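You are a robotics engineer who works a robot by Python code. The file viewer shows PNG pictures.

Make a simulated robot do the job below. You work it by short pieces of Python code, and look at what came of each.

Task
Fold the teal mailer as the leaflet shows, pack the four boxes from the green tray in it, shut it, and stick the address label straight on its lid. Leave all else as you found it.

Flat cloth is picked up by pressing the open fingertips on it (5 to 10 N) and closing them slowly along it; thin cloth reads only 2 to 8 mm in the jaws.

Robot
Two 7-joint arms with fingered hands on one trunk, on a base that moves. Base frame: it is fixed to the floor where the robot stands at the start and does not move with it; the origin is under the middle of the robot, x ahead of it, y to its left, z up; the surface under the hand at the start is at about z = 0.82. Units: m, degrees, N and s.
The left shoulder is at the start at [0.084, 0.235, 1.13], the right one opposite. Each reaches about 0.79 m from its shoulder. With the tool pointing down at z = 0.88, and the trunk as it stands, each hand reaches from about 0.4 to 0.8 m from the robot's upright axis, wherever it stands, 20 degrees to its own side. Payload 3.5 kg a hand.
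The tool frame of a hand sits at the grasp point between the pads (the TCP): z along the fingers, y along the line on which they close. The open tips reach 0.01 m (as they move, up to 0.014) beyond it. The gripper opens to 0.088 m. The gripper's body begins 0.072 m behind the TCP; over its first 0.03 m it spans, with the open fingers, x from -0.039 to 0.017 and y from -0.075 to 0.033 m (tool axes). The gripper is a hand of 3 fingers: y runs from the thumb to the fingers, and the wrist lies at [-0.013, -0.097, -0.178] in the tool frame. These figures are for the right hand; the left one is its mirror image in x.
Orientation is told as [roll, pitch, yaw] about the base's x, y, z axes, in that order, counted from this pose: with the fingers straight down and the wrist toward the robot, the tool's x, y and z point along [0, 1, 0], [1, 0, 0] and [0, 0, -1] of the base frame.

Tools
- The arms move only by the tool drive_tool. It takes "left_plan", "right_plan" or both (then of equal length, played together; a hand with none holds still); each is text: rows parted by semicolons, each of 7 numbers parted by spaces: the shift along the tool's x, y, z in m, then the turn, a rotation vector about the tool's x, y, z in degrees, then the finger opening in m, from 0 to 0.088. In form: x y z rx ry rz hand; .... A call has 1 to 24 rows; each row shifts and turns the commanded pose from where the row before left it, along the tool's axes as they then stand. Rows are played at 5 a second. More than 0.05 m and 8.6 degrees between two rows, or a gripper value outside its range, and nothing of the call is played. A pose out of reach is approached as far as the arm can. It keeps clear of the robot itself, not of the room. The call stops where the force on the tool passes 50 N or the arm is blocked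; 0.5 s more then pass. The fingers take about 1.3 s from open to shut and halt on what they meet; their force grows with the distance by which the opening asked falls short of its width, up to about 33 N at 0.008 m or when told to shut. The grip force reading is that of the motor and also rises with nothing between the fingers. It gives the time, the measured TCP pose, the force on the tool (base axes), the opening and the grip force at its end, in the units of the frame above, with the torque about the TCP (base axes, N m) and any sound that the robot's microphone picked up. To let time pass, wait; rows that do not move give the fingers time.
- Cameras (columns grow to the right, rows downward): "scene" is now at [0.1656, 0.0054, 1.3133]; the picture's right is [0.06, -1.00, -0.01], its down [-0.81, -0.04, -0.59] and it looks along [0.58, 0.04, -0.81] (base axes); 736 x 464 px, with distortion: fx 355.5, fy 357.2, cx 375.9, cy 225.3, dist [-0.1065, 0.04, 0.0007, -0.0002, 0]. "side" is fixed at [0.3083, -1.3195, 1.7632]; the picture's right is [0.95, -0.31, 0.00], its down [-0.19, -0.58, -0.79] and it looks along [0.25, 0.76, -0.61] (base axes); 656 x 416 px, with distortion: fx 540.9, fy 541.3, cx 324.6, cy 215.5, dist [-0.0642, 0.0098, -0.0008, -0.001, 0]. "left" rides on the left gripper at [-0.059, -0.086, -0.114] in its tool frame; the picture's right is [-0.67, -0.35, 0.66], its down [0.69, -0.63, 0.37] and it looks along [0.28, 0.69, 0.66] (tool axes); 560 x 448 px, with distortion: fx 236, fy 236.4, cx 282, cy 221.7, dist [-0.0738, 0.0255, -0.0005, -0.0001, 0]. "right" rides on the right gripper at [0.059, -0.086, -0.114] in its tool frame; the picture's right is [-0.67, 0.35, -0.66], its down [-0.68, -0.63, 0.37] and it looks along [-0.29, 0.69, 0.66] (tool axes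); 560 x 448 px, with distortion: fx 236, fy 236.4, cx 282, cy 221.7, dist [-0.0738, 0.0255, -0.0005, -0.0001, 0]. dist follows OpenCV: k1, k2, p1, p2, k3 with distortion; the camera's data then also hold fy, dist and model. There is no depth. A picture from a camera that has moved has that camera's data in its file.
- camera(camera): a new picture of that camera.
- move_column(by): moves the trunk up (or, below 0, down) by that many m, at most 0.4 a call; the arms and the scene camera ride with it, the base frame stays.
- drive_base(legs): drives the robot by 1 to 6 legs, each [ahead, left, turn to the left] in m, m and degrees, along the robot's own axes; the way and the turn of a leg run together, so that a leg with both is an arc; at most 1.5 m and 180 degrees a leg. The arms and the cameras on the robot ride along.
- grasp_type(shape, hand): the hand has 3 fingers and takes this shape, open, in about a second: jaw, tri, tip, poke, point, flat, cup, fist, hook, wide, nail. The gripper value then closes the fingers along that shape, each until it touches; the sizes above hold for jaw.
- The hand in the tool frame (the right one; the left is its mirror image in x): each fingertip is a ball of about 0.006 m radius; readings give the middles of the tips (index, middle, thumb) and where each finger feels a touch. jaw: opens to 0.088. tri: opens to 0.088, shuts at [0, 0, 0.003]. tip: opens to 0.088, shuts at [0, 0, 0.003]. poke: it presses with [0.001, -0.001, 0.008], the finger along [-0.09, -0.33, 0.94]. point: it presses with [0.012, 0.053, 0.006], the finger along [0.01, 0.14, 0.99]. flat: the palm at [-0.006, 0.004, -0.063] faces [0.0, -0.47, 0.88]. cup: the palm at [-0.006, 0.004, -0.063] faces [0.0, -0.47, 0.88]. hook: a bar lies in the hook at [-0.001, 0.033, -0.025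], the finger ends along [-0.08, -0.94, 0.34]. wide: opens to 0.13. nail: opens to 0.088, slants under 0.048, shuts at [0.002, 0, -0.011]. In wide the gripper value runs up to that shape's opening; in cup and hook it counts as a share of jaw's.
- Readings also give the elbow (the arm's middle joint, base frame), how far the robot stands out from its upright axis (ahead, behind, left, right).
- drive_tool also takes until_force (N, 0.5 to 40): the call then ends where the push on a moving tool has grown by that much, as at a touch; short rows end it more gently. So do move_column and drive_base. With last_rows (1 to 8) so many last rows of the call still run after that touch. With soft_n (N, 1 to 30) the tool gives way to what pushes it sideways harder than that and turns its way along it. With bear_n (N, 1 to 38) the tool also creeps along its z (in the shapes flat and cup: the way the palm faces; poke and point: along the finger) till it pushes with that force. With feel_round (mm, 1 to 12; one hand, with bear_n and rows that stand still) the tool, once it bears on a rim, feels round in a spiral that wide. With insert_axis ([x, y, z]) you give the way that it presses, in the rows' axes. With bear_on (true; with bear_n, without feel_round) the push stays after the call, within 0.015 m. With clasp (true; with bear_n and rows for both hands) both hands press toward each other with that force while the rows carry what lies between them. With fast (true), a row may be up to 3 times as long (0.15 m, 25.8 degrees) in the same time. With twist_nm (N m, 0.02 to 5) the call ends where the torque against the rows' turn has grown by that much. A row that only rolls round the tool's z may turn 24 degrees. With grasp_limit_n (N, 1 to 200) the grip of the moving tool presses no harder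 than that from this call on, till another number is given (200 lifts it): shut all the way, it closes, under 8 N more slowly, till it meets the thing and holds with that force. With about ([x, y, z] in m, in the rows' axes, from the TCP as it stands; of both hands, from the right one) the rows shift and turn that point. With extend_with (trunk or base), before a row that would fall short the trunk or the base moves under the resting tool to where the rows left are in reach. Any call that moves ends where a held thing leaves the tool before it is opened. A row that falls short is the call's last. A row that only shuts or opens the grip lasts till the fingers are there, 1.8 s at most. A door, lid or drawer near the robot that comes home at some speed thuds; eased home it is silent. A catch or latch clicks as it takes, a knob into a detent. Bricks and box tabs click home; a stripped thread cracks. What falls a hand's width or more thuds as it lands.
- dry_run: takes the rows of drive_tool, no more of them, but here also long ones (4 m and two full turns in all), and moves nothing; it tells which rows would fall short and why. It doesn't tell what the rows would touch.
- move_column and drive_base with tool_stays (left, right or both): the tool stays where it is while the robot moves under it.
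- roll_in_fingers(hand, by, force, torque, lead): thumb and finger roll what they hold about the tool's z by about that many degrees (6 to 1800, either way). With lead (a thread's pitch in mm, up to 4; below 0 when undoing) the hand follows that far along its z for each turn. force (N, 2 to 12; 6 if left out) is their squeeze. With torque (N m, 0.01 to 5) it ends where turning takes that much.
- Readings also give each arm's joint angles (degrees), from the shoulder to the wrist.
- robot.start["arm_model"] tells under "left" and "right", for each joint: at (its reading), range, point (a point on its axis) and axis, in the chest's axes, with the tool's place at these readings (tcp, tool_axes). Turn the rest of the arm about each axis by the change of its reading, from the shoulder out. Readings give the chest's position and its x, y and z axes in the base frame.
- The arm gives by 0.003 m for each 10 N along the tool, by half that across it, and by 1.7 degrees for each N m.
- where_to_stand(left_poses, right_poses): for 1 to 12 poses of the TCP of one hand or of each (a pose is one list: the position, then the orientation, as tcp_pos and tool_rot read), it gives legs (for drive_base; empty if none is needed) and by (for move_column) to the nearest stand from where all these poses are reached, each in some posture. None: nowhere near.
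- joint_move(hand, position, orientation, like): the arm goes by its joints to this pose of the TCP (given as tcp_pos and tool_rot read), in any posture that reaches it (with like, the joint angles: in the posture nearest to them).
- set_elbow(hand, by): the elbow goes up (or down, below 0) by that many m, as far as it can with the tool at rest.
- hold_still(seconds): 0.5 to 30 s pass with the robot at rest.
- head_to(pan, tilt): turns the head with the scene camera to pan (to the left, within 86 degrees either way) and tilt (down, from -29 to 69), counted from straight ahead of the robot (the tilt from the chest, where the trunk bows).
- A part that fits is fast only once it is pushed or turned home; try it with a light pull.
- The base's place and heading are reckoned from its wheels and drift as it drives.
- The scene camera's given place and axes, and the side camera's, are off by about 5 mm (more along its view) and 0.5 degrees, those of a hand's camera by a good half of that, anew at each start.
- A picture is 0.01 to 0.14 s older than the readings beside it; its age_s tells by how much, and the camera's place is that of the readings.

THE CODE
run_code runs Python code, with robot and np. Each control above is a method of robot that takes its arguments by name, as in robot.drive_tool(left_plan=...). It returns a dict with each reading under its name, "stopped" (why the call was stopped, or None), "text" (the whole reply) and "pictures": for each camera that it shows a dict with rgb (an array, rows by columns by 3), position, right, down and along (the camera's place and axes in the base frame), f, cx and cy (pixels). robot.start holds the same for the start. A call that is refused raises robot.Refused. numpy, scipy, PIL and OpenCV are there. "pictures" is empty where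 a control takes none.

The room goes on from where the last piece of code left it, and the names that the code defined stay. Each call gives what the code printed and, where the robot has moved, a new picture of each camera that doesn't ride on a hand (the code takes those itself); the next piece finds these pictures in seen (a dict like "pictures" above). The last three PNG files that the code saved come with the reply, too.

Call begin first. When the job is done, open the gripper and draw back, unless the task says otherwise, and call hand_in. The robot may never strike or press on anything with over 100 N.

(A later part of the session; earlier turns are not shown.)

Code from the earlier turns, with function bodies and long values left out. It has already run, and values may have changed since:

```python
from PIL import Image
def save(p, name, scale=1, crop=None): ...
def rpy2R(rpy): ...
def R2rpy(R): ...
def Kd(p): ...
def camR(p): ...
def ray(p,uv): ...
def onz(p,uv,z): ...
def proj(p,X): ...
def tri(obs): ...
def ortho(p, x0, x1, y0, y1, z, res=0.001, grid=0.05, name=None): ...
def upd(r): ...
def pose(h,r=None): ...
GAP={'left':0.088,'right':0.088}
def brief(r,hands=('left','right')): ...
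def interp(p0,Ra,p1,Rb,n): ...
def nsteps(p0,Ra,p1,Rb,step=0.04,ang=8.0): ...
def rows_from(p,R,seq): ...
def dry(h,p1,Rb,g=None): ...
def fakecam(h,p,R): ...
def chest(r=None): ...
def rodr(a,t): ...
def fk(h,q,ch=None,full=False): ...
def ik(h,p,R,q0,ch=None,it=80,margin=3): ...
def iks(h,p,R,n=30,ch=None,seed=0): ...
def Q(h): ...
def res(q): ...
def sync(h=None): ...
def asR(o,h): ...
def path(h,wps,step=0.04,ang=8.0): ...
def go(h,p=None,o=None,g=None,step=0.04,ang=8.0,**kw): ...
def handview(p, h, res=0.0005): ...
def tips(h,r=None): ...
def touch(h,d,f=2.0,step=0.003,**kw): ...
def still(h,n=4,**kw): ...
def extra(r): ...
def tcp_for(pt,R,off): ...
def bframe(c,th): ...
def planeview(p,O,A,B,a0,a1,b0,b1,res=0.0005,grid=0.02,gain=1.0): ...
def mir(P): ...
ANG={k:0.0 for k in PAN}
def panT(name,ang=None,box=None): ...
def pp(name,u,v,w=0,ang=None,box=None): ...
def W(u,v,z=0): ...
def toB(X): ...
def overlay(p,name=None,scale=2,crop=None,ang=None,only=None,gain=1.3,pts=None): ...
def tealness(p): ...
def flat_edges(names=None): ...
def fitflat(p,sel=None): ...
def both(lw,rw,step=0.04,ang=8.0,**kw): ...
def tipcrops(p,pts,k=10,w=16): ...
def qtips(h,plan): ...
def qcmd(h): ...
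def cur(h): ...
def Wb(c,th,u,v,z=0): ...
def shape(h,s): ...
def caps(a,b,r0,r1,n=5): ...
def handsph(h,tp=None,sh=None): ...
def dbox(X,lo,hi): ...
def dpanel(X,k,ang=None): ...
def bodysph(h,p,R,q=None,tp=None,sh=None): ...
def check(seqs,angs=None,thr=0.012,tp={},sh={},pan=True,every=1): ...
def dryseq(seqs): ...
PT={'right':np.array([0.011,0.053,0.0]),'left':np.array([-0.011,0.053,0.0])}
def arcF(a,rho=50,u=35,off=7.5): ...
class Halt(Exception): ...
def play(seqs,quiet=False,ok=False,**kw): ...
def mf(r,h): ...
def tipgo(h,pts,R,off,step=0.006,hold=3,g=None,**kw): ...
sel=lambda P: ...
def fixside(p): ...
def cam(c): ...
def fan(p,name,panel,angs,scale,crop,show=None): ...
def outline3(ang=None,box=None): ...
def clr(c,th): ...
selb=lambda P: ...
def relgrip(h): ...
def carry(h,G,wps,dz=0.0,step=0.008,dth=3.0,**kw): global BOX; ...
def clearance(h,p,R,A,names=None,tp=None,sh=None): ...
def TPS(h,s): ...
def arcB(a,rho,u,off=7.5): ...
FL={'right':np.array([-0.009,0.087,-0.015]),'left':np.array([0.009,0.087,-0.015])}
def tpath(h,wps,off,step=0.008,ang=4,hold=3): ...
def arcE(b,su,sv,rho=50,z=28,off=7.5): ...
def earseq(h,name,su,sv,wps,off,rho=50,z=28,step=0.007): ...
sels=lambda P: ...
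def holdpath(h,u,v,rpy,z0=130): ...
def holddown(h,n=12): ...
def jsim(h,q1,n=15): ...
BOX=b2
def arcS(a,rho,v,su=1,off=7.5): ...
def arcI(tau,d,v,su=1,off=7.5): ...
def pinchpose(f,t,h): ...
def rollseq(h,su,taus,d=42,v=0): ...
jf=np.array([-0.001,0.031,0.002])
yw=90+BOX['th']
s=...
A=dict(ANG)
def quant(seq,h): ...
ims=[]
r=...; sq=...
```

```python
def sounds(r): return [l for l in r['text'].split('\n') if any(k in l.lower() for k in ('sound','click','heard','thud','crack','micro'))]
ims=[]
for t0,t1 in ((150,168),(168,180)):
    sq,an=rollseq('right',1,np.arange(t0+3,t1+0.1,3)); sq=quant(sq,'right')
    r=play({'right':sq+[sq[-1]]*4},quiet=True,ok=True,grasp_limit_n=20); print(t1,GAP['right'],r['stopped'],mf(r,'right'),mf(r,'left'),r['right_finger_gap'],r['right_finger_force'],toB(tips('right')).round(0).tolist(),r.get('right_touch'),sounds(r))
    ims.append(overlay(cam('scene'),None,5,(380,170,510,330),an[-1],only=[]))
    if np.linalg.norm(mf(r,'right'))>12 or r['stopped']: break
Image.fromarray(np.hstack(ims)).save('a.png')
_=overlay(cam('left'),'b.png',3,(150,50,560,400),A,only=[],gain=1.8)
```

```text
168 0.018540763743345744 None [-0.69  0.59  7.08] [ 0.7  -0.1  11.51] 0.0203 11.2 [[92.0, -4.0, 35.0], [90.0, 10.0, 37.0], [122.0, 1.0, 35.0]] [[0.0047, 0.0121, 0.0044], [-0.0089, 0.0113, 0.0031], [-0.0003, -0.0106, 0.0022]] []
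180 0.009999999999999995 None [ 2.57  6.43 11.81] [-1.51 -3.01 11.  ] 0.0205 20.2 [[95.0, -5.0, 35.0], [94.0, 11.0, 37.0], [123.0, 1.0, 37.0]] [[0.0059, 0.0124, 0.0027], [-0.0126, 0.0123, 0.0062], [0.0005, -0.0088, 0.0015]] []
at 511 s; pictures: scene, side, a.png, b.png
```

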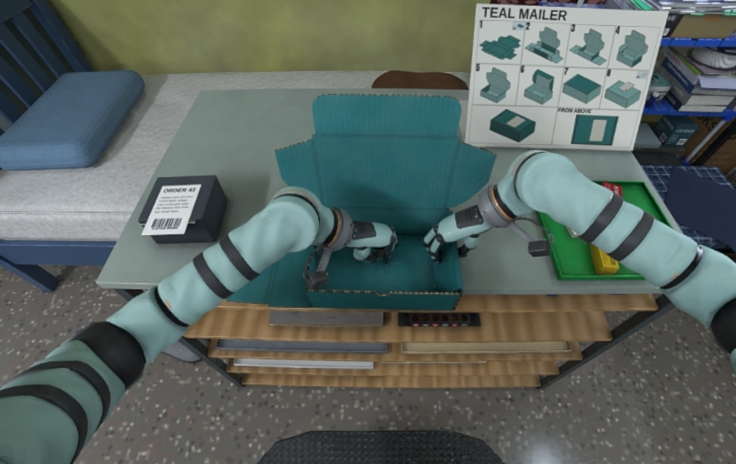

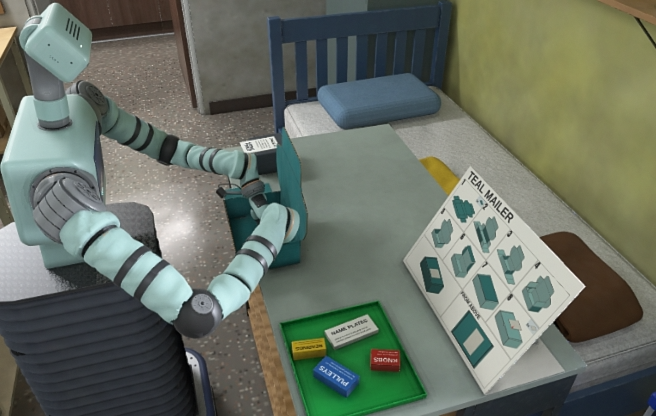

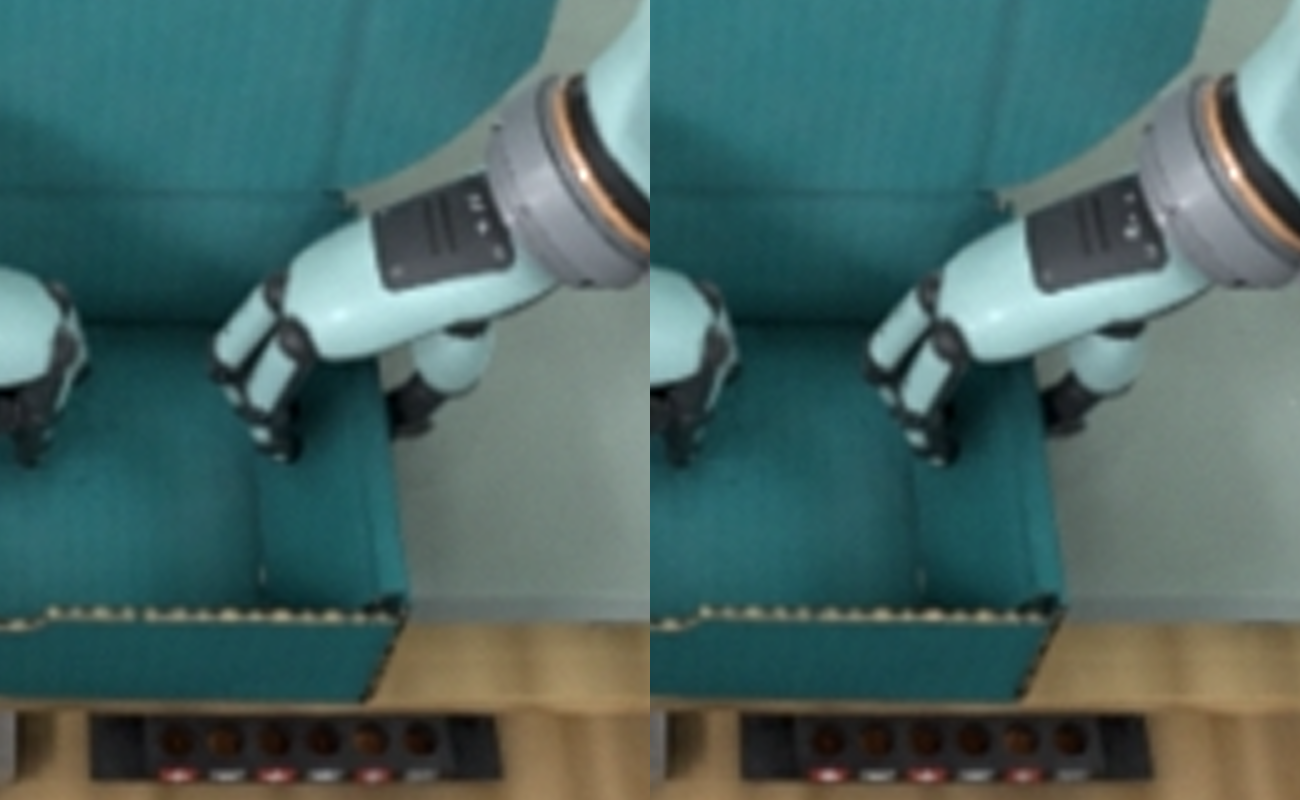

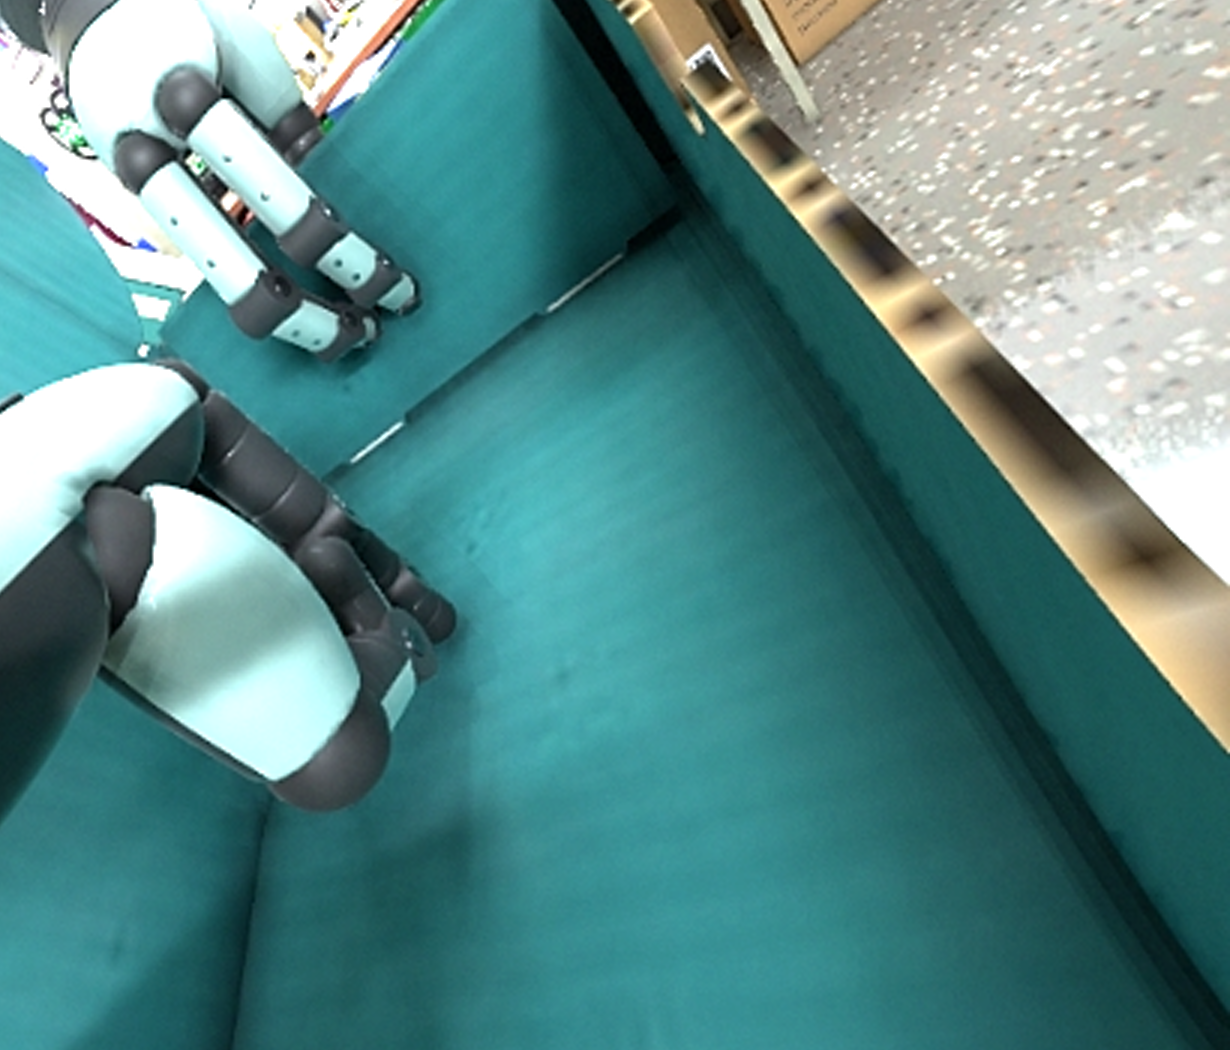

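```python
def rep(r,h='right'): print(GAP[h],r['stopped'],'F',mf(r,h),'other',mf(r,'left' if h=='right' else 'right'),'gap',r[h+'_finger_gap'],'gf',r[h+'_finger_force'],toB(tips(h)).round(0).tolist(),sounds(r))
p,R=cur('right')
for dz in (0.002,0.004,0.006):
    r=play({'right':[(p+[0,0.001,dz],R,GAP['right'])]*5},quiet=True,ok=True); rep(r)
_=overlay(cam('left'),'b.png',4,(170,50,400,260),A,only=[],gain=1.8)
```

```text
0.009999999999999995 None F [2.68 5.4  7.36] other [-1.13 -3.4  11.11] gap 0.0203 gf 19.9 [[95.0, -5.0, 36.0], [94.0, 11.0, 39.0], [122.0, 0.0, 37.0]] []
0.009999999999999995 None F [2.29 4.55 3.62] other [-1.32 -3.18 11.18] gap 0.0198 gf 19.9 [[95.0, -5.0, 37.0], [94.0, 11.0, 39.0], [122.0, 0.0, 38.0]] []
0.009999999999999995 None F [0.19 5.02 0.05] other [-1.3  -3.08 11.08] gap 0.0199 gf 20.0 [[95.0, -4.0, 37.0], [94.0, 10.0, 38.0], [122.0, -0.0, 37.0]] []
at 515 s; pictures: scene, side, b.png
```

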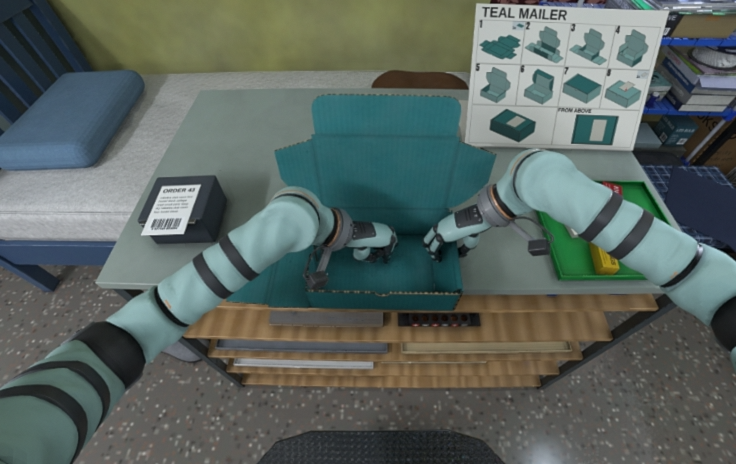

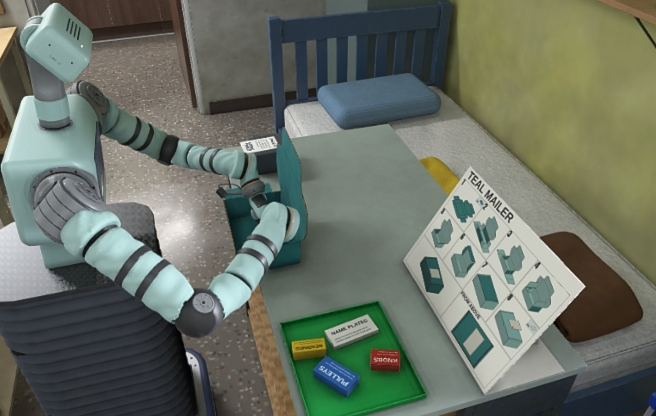

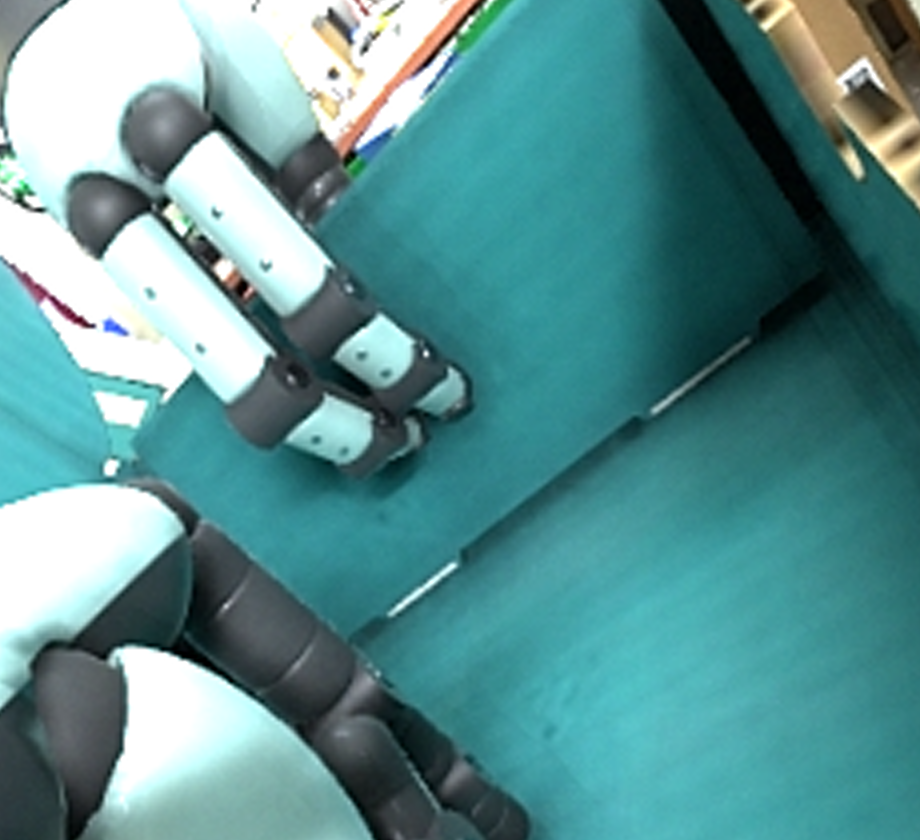

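```python
Rp=rpy2R((0,0,90+BOX['th']))
r=play({'right':[(W(106,-1,38),Rp,0.030)]*4},quiet=True,ok=True); rep(r)
r=play({'right':[(W(105,-1,z),Rp,0.034) for z in (35,32,29,26,24,24,24)]},quiet=True,ok=True); rep(r); print(r.get('right_touch'))
_=overlay(cam('left'),'a.png',4,(170,50,400,260),A,only=[],gain=1.8)
r=play({'right':[(W(u,-1,24),Rp,g) for u,g in ((106,0.030),(107,0.026),(108,0.022),(110,0.016),(111,0.010),(111,0.010),(111,0.010),(111,0.010),(111,0.010))]},quiet=True,ok=True,grasp_limit_n=20); rep(r)
_=overlay(cam('left'),'b.png',4,(170,50,400,260),A,only=[],gain=1.8)
```

```text
0.03 None F [ 0.09 -1.03  0.44] other [-0.21 -1.36 11.54] gap 0.0314 gf 0.2 [[84.0, -6.0, 36.0], [86.0, 8.0, 38.0], [124.0, -1.0, 38.0]] []
0.034 None F [0.17 0.42 0.69] other [-0.63 -1.22 11.67] gap 0.0365 gf 0.0 [[78.0, -6.0, 23.0], [77.0, 8.0, 22.0], [127.0, -0.0, 22.0]] []
[None, [-0.0094, 0.02, 0.0053], None]
0.01 None F [0.18 1.44 0.26] other [-1.18 -0.99 11.61] gap 0.0222 gf 20.4 [[95.0, -7.0, 23.0], [95.0, 10.0, 23.0], [124.0, -0.0, 23.0]] []
at 522 s; pictures: scene, side, a.png, b.png
```

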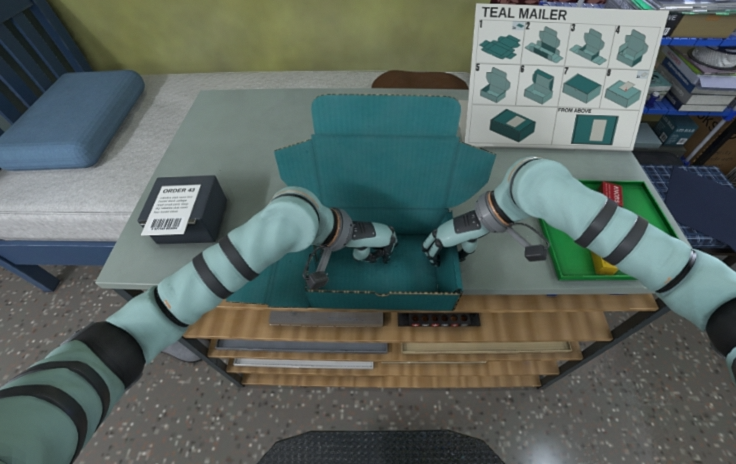

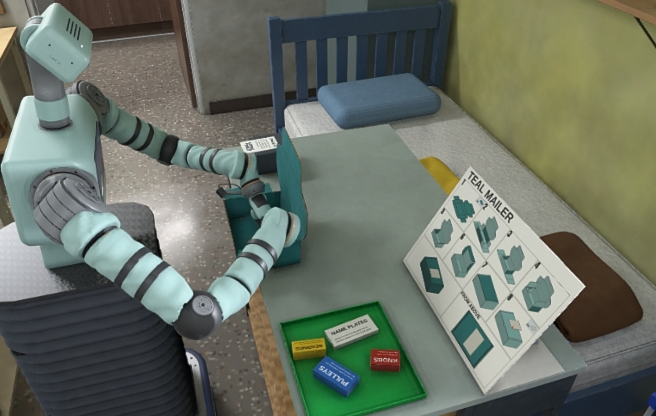

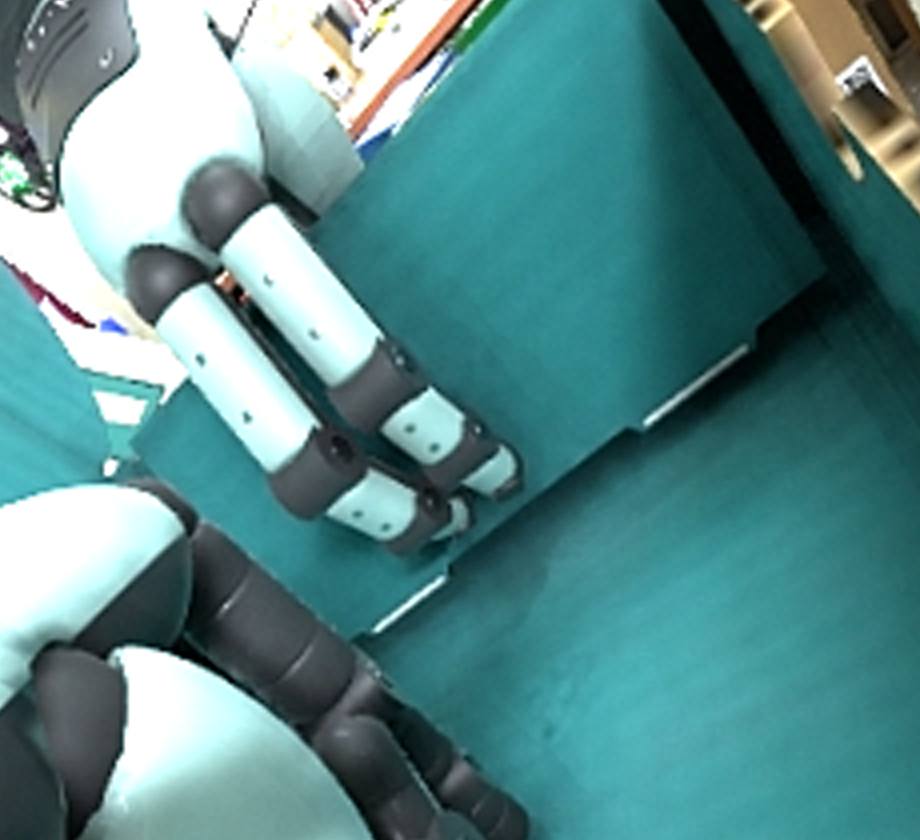

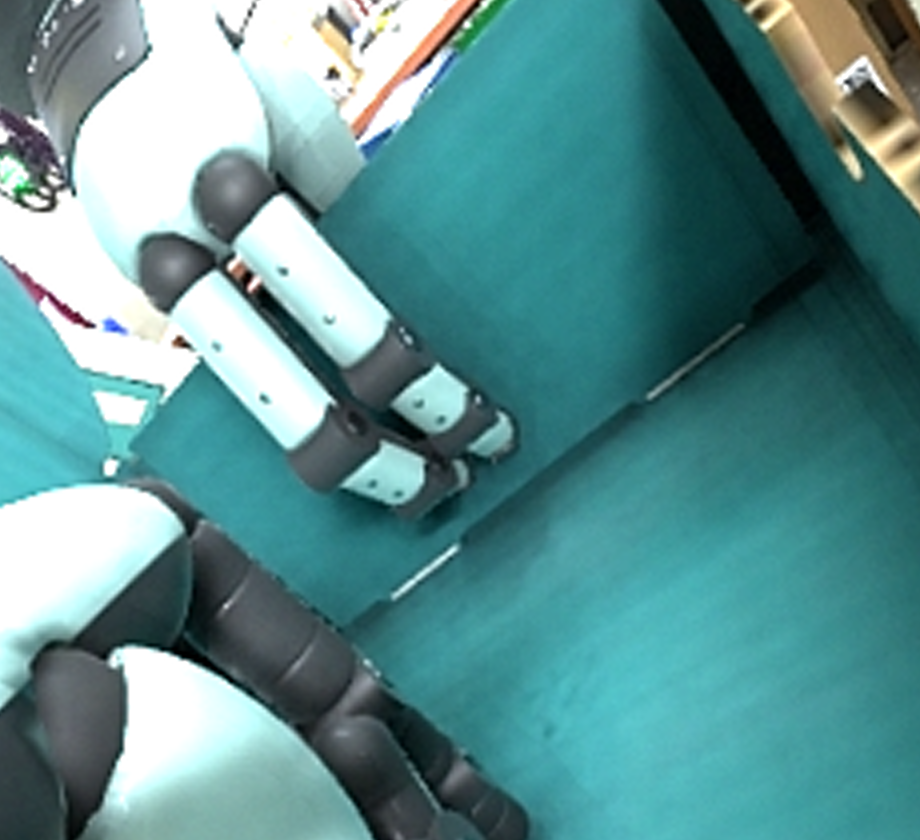

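```python
for lim,u in ((26,112),(33,113)):
    r=play({'right':[(W(u,-1,24.5),Rp,0.004)]*7},quiet=True,ok=True,grasp_limit_n=lim); rep(r)
    if sounds(r): break
_=overlay(cam('left'),'b.png',4,(170,50,400,260),A,only=[],gain=1.8)
```

```text
0.004 None F [-0.11 -2.22  0.04] other [-0.12 -0.01 11.72] gap 0.0114 gf 25.6 [[105.0, -1.0, 23.0], [103.0, 8.0, 22.0], [120.0, 0.0, 23.0]] []
0.004 None F [-0.42 -0.06 -0.01] other [-1.02  0.75 11.89] gap 0.0089 gf 19.7 [[105.0, -7.0, 23.0], [105.0, 9.0, 24.0], [123.0, -1.0, 25.0]] []
at 525 s; pictures: scene, side, b.png
```

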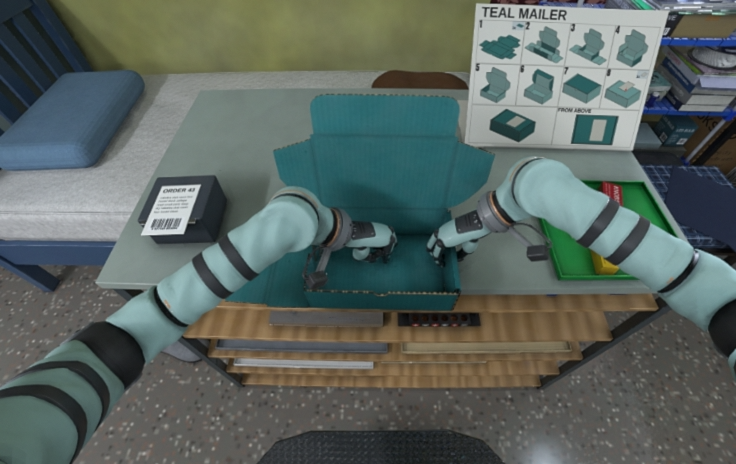

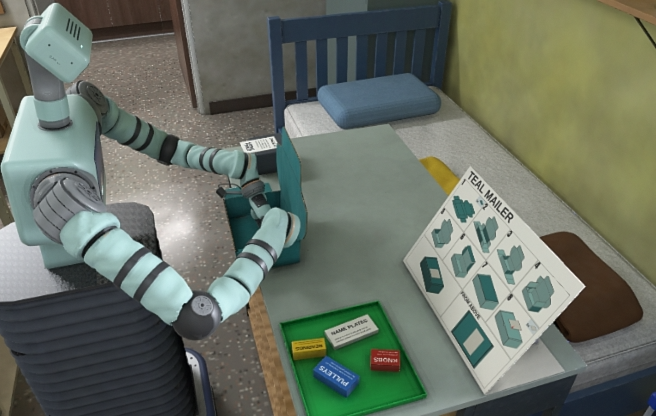

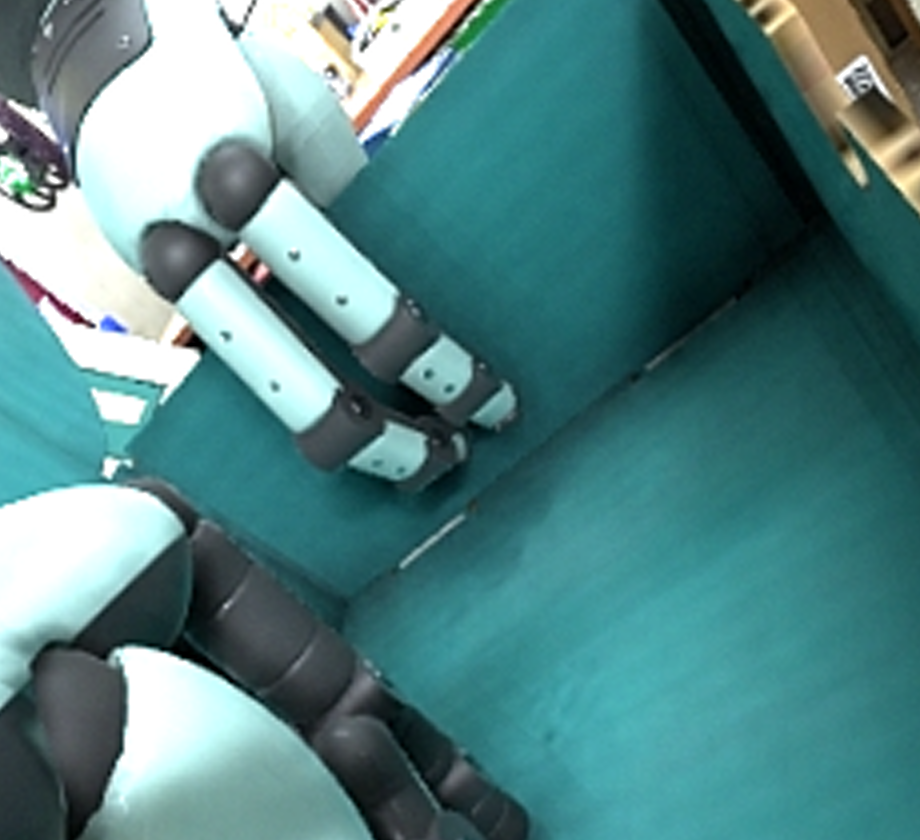

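```python
print(r['text'])
r=play({'right':[(W(113,-1,24.5),Rp,g) for g in (0.012,0.02,0.03,0.04,0.04,0.04)]},quiet=True,ok=True); rep(r)
r=go('right',W(113,-1,100),step=0.015,quiet=True)
r=go('right',W(200,-30,130),(0,-10,70),quiet=True)
A=dict(ANG); A['SR']=90; A['tR']=90; A['IR']=90
_=overlay(cam('left'),'b.png',4,(170,50,400,260),A,only=[],gain=1.8)
_=overlay(cam('scene'),'a.png',5,(330,170,520,330),A,only=[],gain=1.6)
```

```text
time: 525.1
left_tcp_pos: [0.503, -0.1861, 0.8307]
left_tool_rot: [0.0, -12.3, -72.2]
left_ft_force: [-1.1, 1.0, 11.7]
left_mean force: [-1.02, 0.75, 11.89]
left_still pressing with: 12
left_wrist_torque: [-0.09, 0.01, 0.0]
left_finger_gap: 0.0
left_finger_force: 0.0
left_shape: poke
left_fingertips: [[-0.0005, 0.0026, 0.0028], [0.0079, -0.0034, -0.0398], [-0.0054, -0.0026, -0.035]]
left_touch: [[-0.0035, 0.0074, 0.0086], -, -]
left_joint angles: [40.5, 27.4, -41.6, 96.7, 78.7, -64.4, -6.2]
left_elbow: [0.2856, 0.1594, 0.9484]
right_tcp_pos: [0.4906, -0.3004, 0.845]
right_tool_rot: [-0.2, -0.3, 88.1]
right_ft_force: [-1.7, 1.0, -0.3]
right_mean force: [-0.42, -0.06, -0.01]
right_wrist_torque: [0.04, 0.02, 0.01]
right_finger_gap: 0.0089
right_finger_force: 19.7
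right_shape: jaw
right_fingertips: [[0.0064, 0.0102, 0.0029], [-0.0093, 0.0104, 0.0016], [0.0006, -0.0075, 0.0006]]
right_touch: [[0.0066, 0.0064, 0.0029], [-0.0087, 0.0058, 0.0025], [-0.0005, -0.0027, 0.001]]
right_joint angles: [45.3, 47.6, -43.8, 99.3, 107.0, -77.6, -22.3]
right_elbow: [0.2908, -0.5975, 1.0182]
right joints allow a turn about the tool's z of: [150.0, -220.0]
trunk travel left (down, up): [-0.245, 0.21]
robot x, y, heading: [0.0408, -0.1747, 0.1]
stands out: [0.515, 0.246, 0.408, 0.496]
chest position: [0.0467, -0.1754, 1.1687]
chest axes: [[0.9929, 0.0015, -0.1186], [-0.0015, 1.0, 0.0002], [0.1186, 0.0, 0.9929]]
head pan, tilt: [-0.1, 45.9]
0.04 None F [-0.19  0.04  0.01] other [-1.08  0.94 12.04] gap 0.0376 gf 0.1 [[89.0, -5.0, 23.0], [89.0, 9.0, 22.0], [141.0, 1.0, 22.0]] ['heard: click, click, click, click']
at 531 s; pictures: scene, side, b.png, a.png
```

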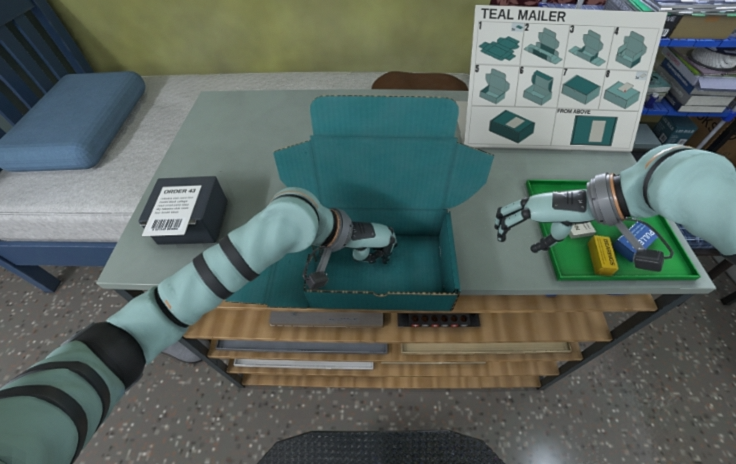

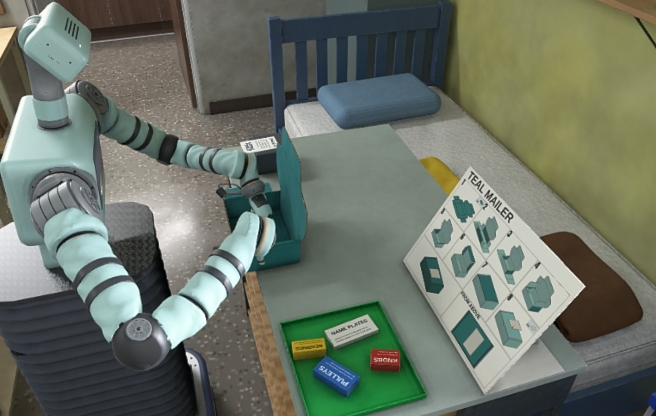

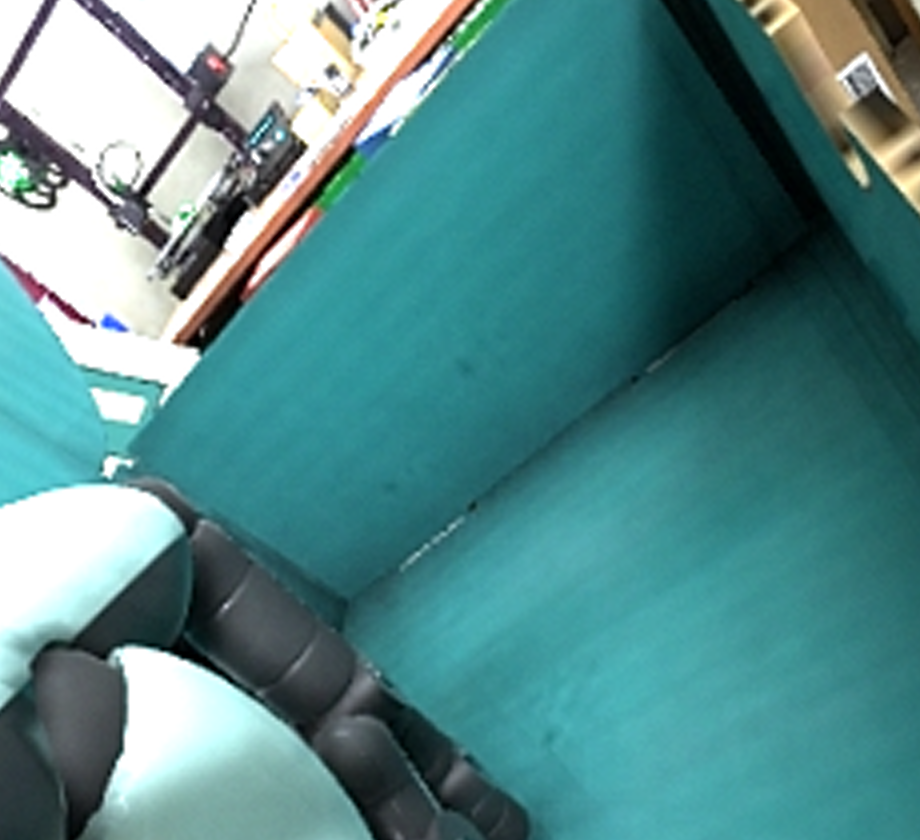

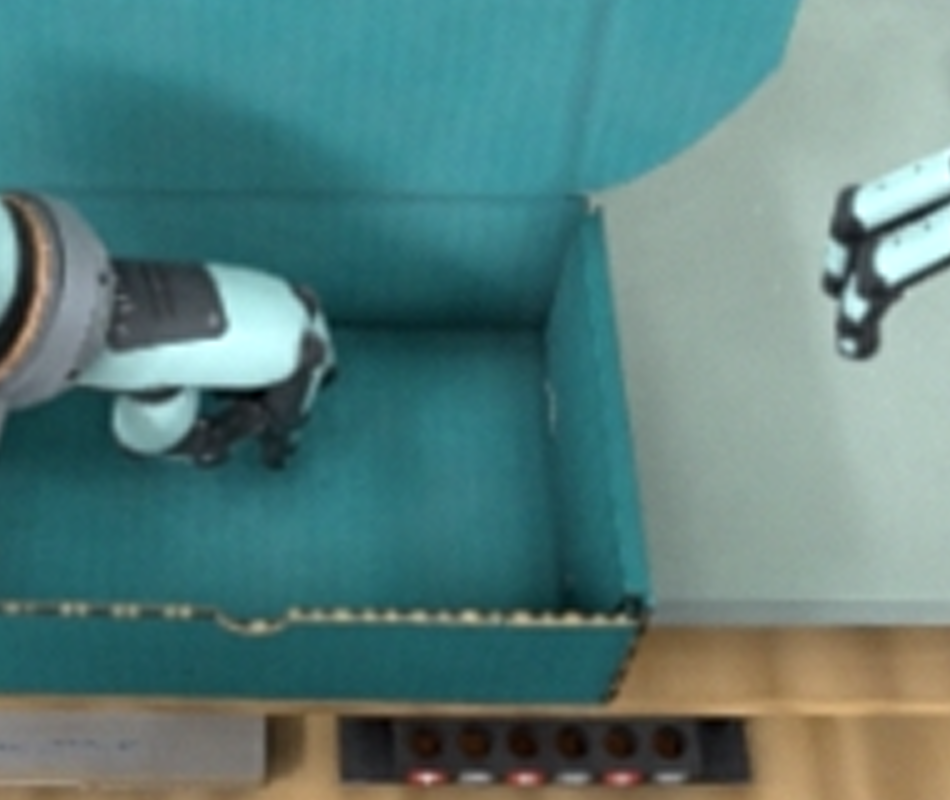

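```python
ANG.update(SR=90,tR=90,IR=90)
sync('left'); r=go('left',cur('left')[0]+[0,0,0.03],step=0.015,quiet=True)
r=go('left',cur('left')[0]+[0,0,0.08],quiet=True)
r=play({'left':tpath('left',[(W(-200,-70,140),(0,-20,-62)),(W(-265,-125,90),(0,-35,-50))],PT['left'],step=0.03,ang=7)},quiet=True)
shape('right','poke'); shape('left','flat')
selL=lambda P:(P[:,0]<-186)&(np.abs(P[:,1])<76)
sc=cam('scene'); _=overlay(sc,'a.png',3,(180,80,560,340))
sr=holdpath('right',0,10,(0,-12,72)); check({'right':sr}); r=play({'right':sr},quiet=True); holddown('right',12)
s=tpath('left',[(W(-262,-112,-35),(0,-45,-45)),(W(-222,-57,-30),(0,-45,-45))],FL['left'],step=0.02,ang=7)
check({'left':s}); dryseq({'left':s})
```

```text
check: right/indextip/base 8mm@13, right/indextip/table 11mm@13 | q {'right': [44, 35, -47, 98, 83, -58, -6]}
t=545.6 stopped=stopped in row 7 (right hand): the force on the tool changed by as much as was asked; the commanded pose now lies on the row's line, as far along as the tool got
 R p=[0.507, -0.1856, 0.8317] rot=[-0.3, -11.9, 72.0] F=[0.1, -0.1, 2.6] T=[0.04, 0.02, -0.02] gap=0.0000 gf=0.2
  >> right_touch: [[0.0027, 0.0037, 0.0084], -, -]
  >> right joints allow a turn about the tool's z of: [100.0, -230.0]
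  >> stopped in row 7 (right hand): the force on the tool changed by as much as was asked; the commanded pose now lies on the row's line, as far along as the tool got
hold right [-0.81  1.74 10.72] [-1.9433 12.9587  8.5854] [[0.0048, 0.0028, 0.009], None, None]
check: left/middletip/table 2mm@12, left/middle/table 7mm@12 | q {'left': [-11, 16, 8, 88, 128, -66, -87]}
every row is in reach
at 548 s; pictures: scene, side, a.png
```

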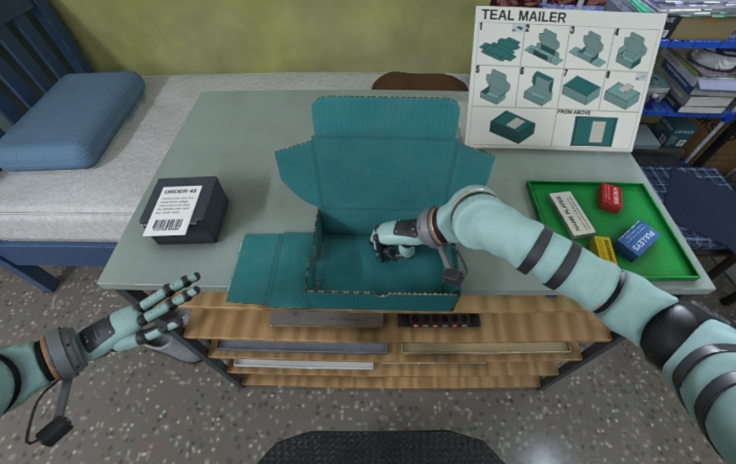

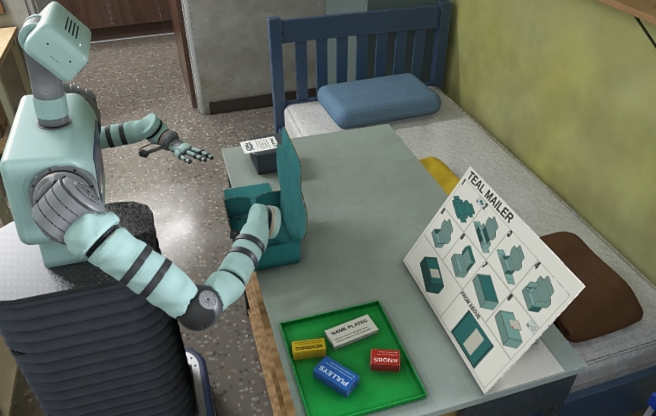

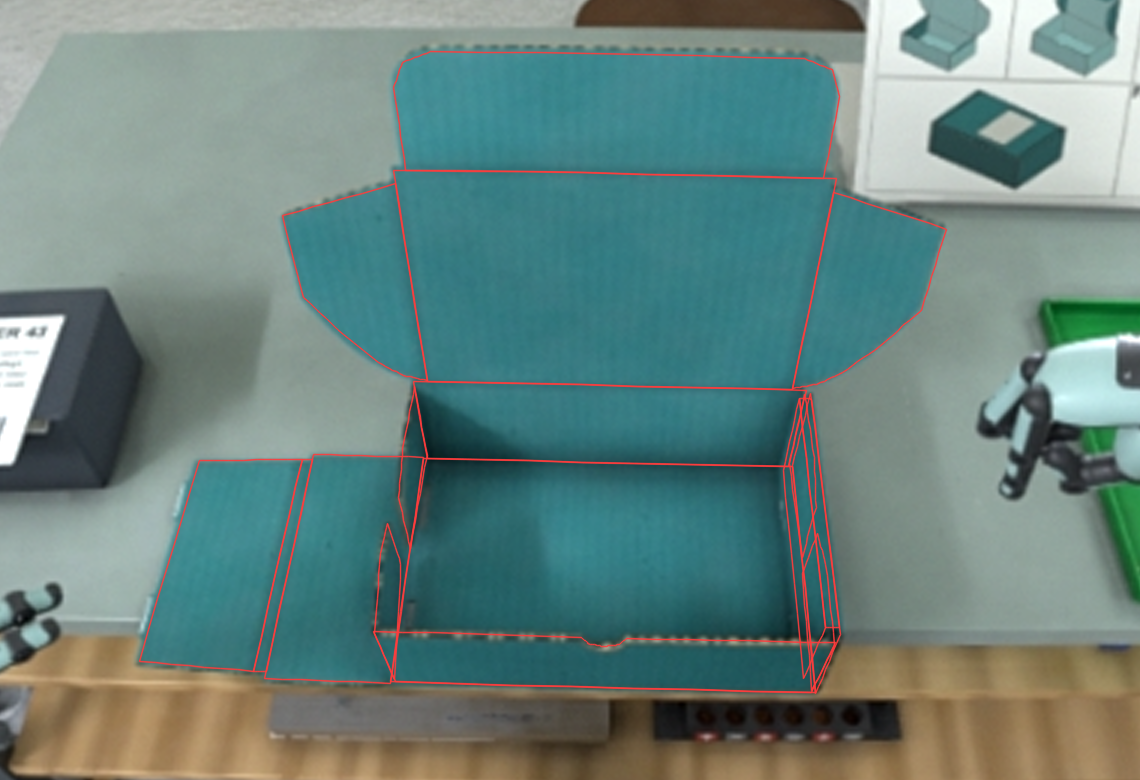

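```python
s=tpath('left',[(W(-262,-112,-35),(0,-45,-45)),(W(-222,-58,-30),(0,-45,-45))],FL['left'],step=0.02,ang=7)
r=play({'left':s},quiet=True); print(mf(r,'left'),toB(tips('left')).round(0).tolist())
segs=[[(arcS(0,105,-58,-1),(0,-45,-45)),(arcS(12,105,-56,-1),(0,-45,-45))],[(arcS(20,105,-38,-1),(0,-44,-52)),(arcS(35,104,-18,-1),(0,-38,-62))],[(arcS(50,103,-5,-1),(0,-30,-70)),(arcS(66,102,0,-1),(0,-25,-76))]]
for sg in segs:
    s=tpath('left',sg,FL['left'],step=0.007,hold=4); check({'left':s},pan=False,every=3)
    r=play({'left':s},quiet=True); print(mf(r,'left'),mf(r,'right'),toB(tips('left')[1]),r.get('left_touch'))
    assert np.linalg.norm(mf(r,'left'))<5 and r.get('left_touch')
A=dict(ANG); A['SL']=61; A['tL']=8; A['IL']=8
_=overlay(cam('scene'),'a.png',4,(150,130,420,340),A)
```

```text
[0.26 0.22 0.02] [[-214.0, -77.0, -29.0], [-222.0, -57.0, -28.0], [-222.0, -121.0, -41.0]]
check: left/middletip/table -0mm@3, left/middle/table 6mm@3 | q {'left': [-14, 18, 7, 99, 124, -62, -79]}
[-0.04 -0.03 -1.13] [-1.02  1.72 11.42] [-221.5428  -54.3274   17.0553] [None, [0.0064, 0.0921, -0.0226], None]
check: clear | q {'left': [0, 35, 1, 96, 127, -71, -62]}
[-0.14  0.81 -1.12] [-3.03 -2.98 12.45] [-208.8645  -17.6517   59.7696] [None, [0.0063, 0.0969, -0.0179], None]
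check: clear | q {'left': [16, 47, -10, 98, 125, -78, -45]}
[-0.13  0.91  0.18] [-2.7  -3.76 12.39] [-164.1068    0.6261   92.0917] [None, [0.006, 0.0956, -0.015], None]
at 560 s; pictures: scene, side, a.png
```

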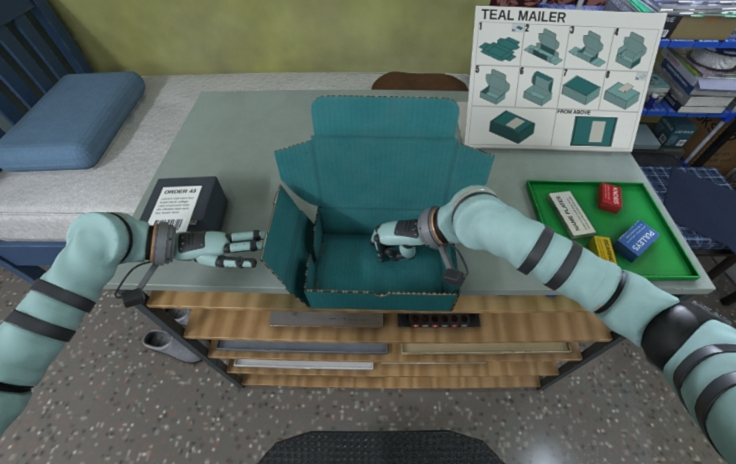

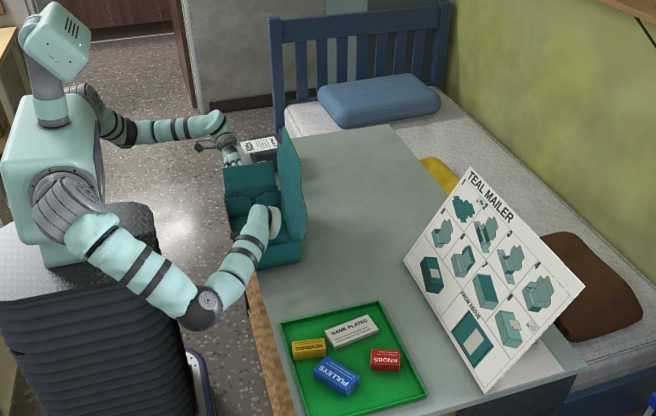

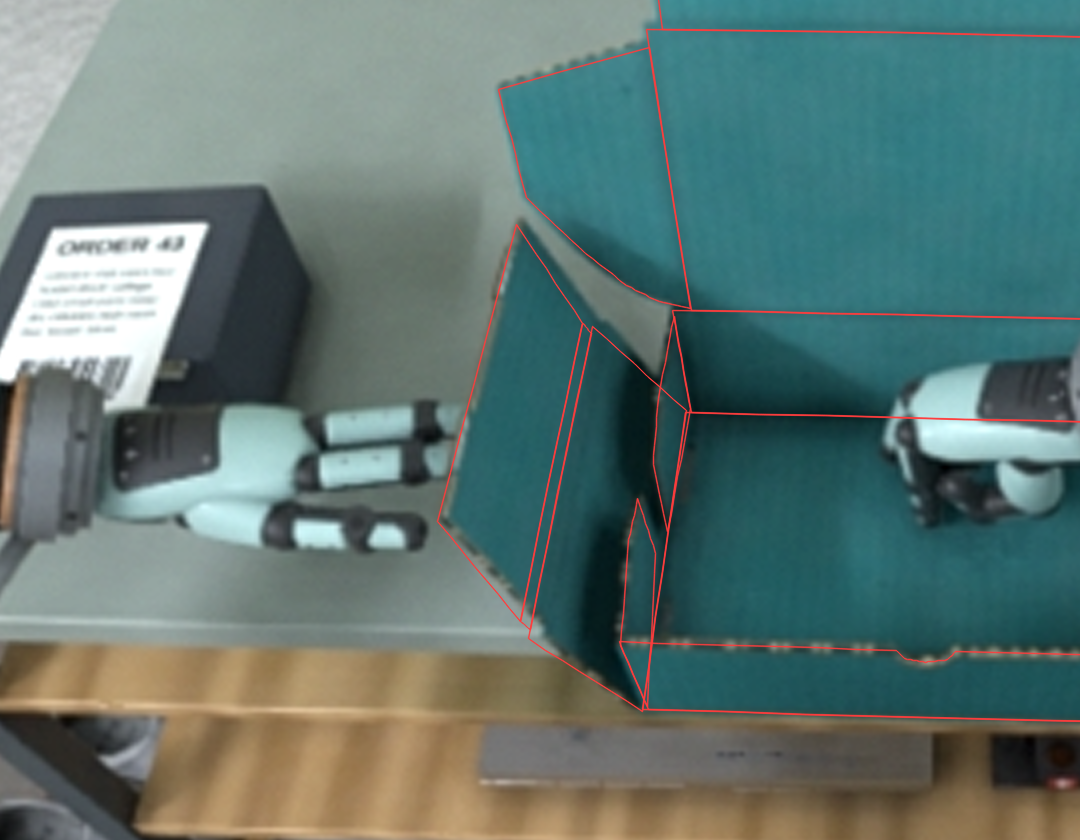

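```python
segs=[[(arcS(80,108,3,-1),(0,-24,-82)),(arcS(92,112,3,-1),(0,-22,-85))],[(arcI(25,38,3,-1),(0,-18,-85)),(arcI(45,40,3,-1),(0,-14,-85)),(arcI(62,41,3,-1),(0,-8,-85))]]
for sg in segs:
    s=tpath('left',sg,FL['left'],step=0.005,hold=4); check({'left':s},pan=False,every=3)
    r=play({'left':s},quiet=True); print(mf(r,'left'),mf(r,'right'),toB(tips('left')[1]),r.get('left_touch'))
    assert np.linalg.norm(mf(r,'left'))<6
A=dict(ANG); A['SL']=90; A['tL']=28; A['IL']=28
i1=overlay(cam('scene'),None,4,(220,150,400,330),A)
s=tpath('left',[(arcI(30,40,3,-1),(0,-15,-85)),(arcS(85,112,3,-1),(0,-18,-85)),(arcS(65,112,3,-1),(0,-18,-85)),(W(-215,0,115),(0,-15,-85))],FL['left'],step=0.01,hold=2); check({'left':s},pan=False,every=3)
r=play({'left':s},quiet=True)
ANG['SL']=60; ANG['tL']=13; ANG['IL']=13
shape('left','jaw'); GAP['left']=0.05; r=still('left',5); print(r['left_fingertips'],r['left_finger_gap'])
i2=overlay(cam('scene'),None,4,(220,150,400,330))
Image.fromarray(np.hstack([i1,i2])).save('a.png')
jf=np.array([0.001,0.031,0.002]); yw=-90+BOX['th']
s=tpath('left',[(W(-190,0,106),(0,-24,yw)),(W(-160,0,110),(0,-25,yw)),(arcI(20,42,0,-1)+[0,0.015,0],(0,-27,yw))]+[(arcI(t,42,0,-1),(0,-27,yw)) for t in (28,45,60,75,88)],jf,step=0.006,hold=4)
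check({'left':s},pan=False,every=2); dryseq({'left':s})
```

```text
check: clear | q {'left': [27, 47, -18, 96, 127, -84, -40]}
[ 0.33  1.41 -0.08] [-2.75 -3.62 12.43] [-119.5045    3.1053  114.585 ] [None, [0.0064, 0.0959, -0.0167], None]
check: clear | q {'left': [37, 49, -28, 104, 115, -84, -22]}
[0.17 2.27 1.29] [-2.54 -3.34 12.01] [-76.9433   3.7535 109.8331] [None, [0.0081, 0.0929, -0.0152], None]
check: clear | q {'left': [27, 58, -15, 91, 137, -93, -43]}
[[-0.0047, 0.0312, 0.0035], [0.0083, 0.0305, 0.0026], [0.0001, -0.0306, 0.0016]] 0.05
check: clear | q {'left': [36, 37, -25, 92, 125, -82, -41]}
every row is in reach
at 573 s; pictures: scene, side, a.png
```

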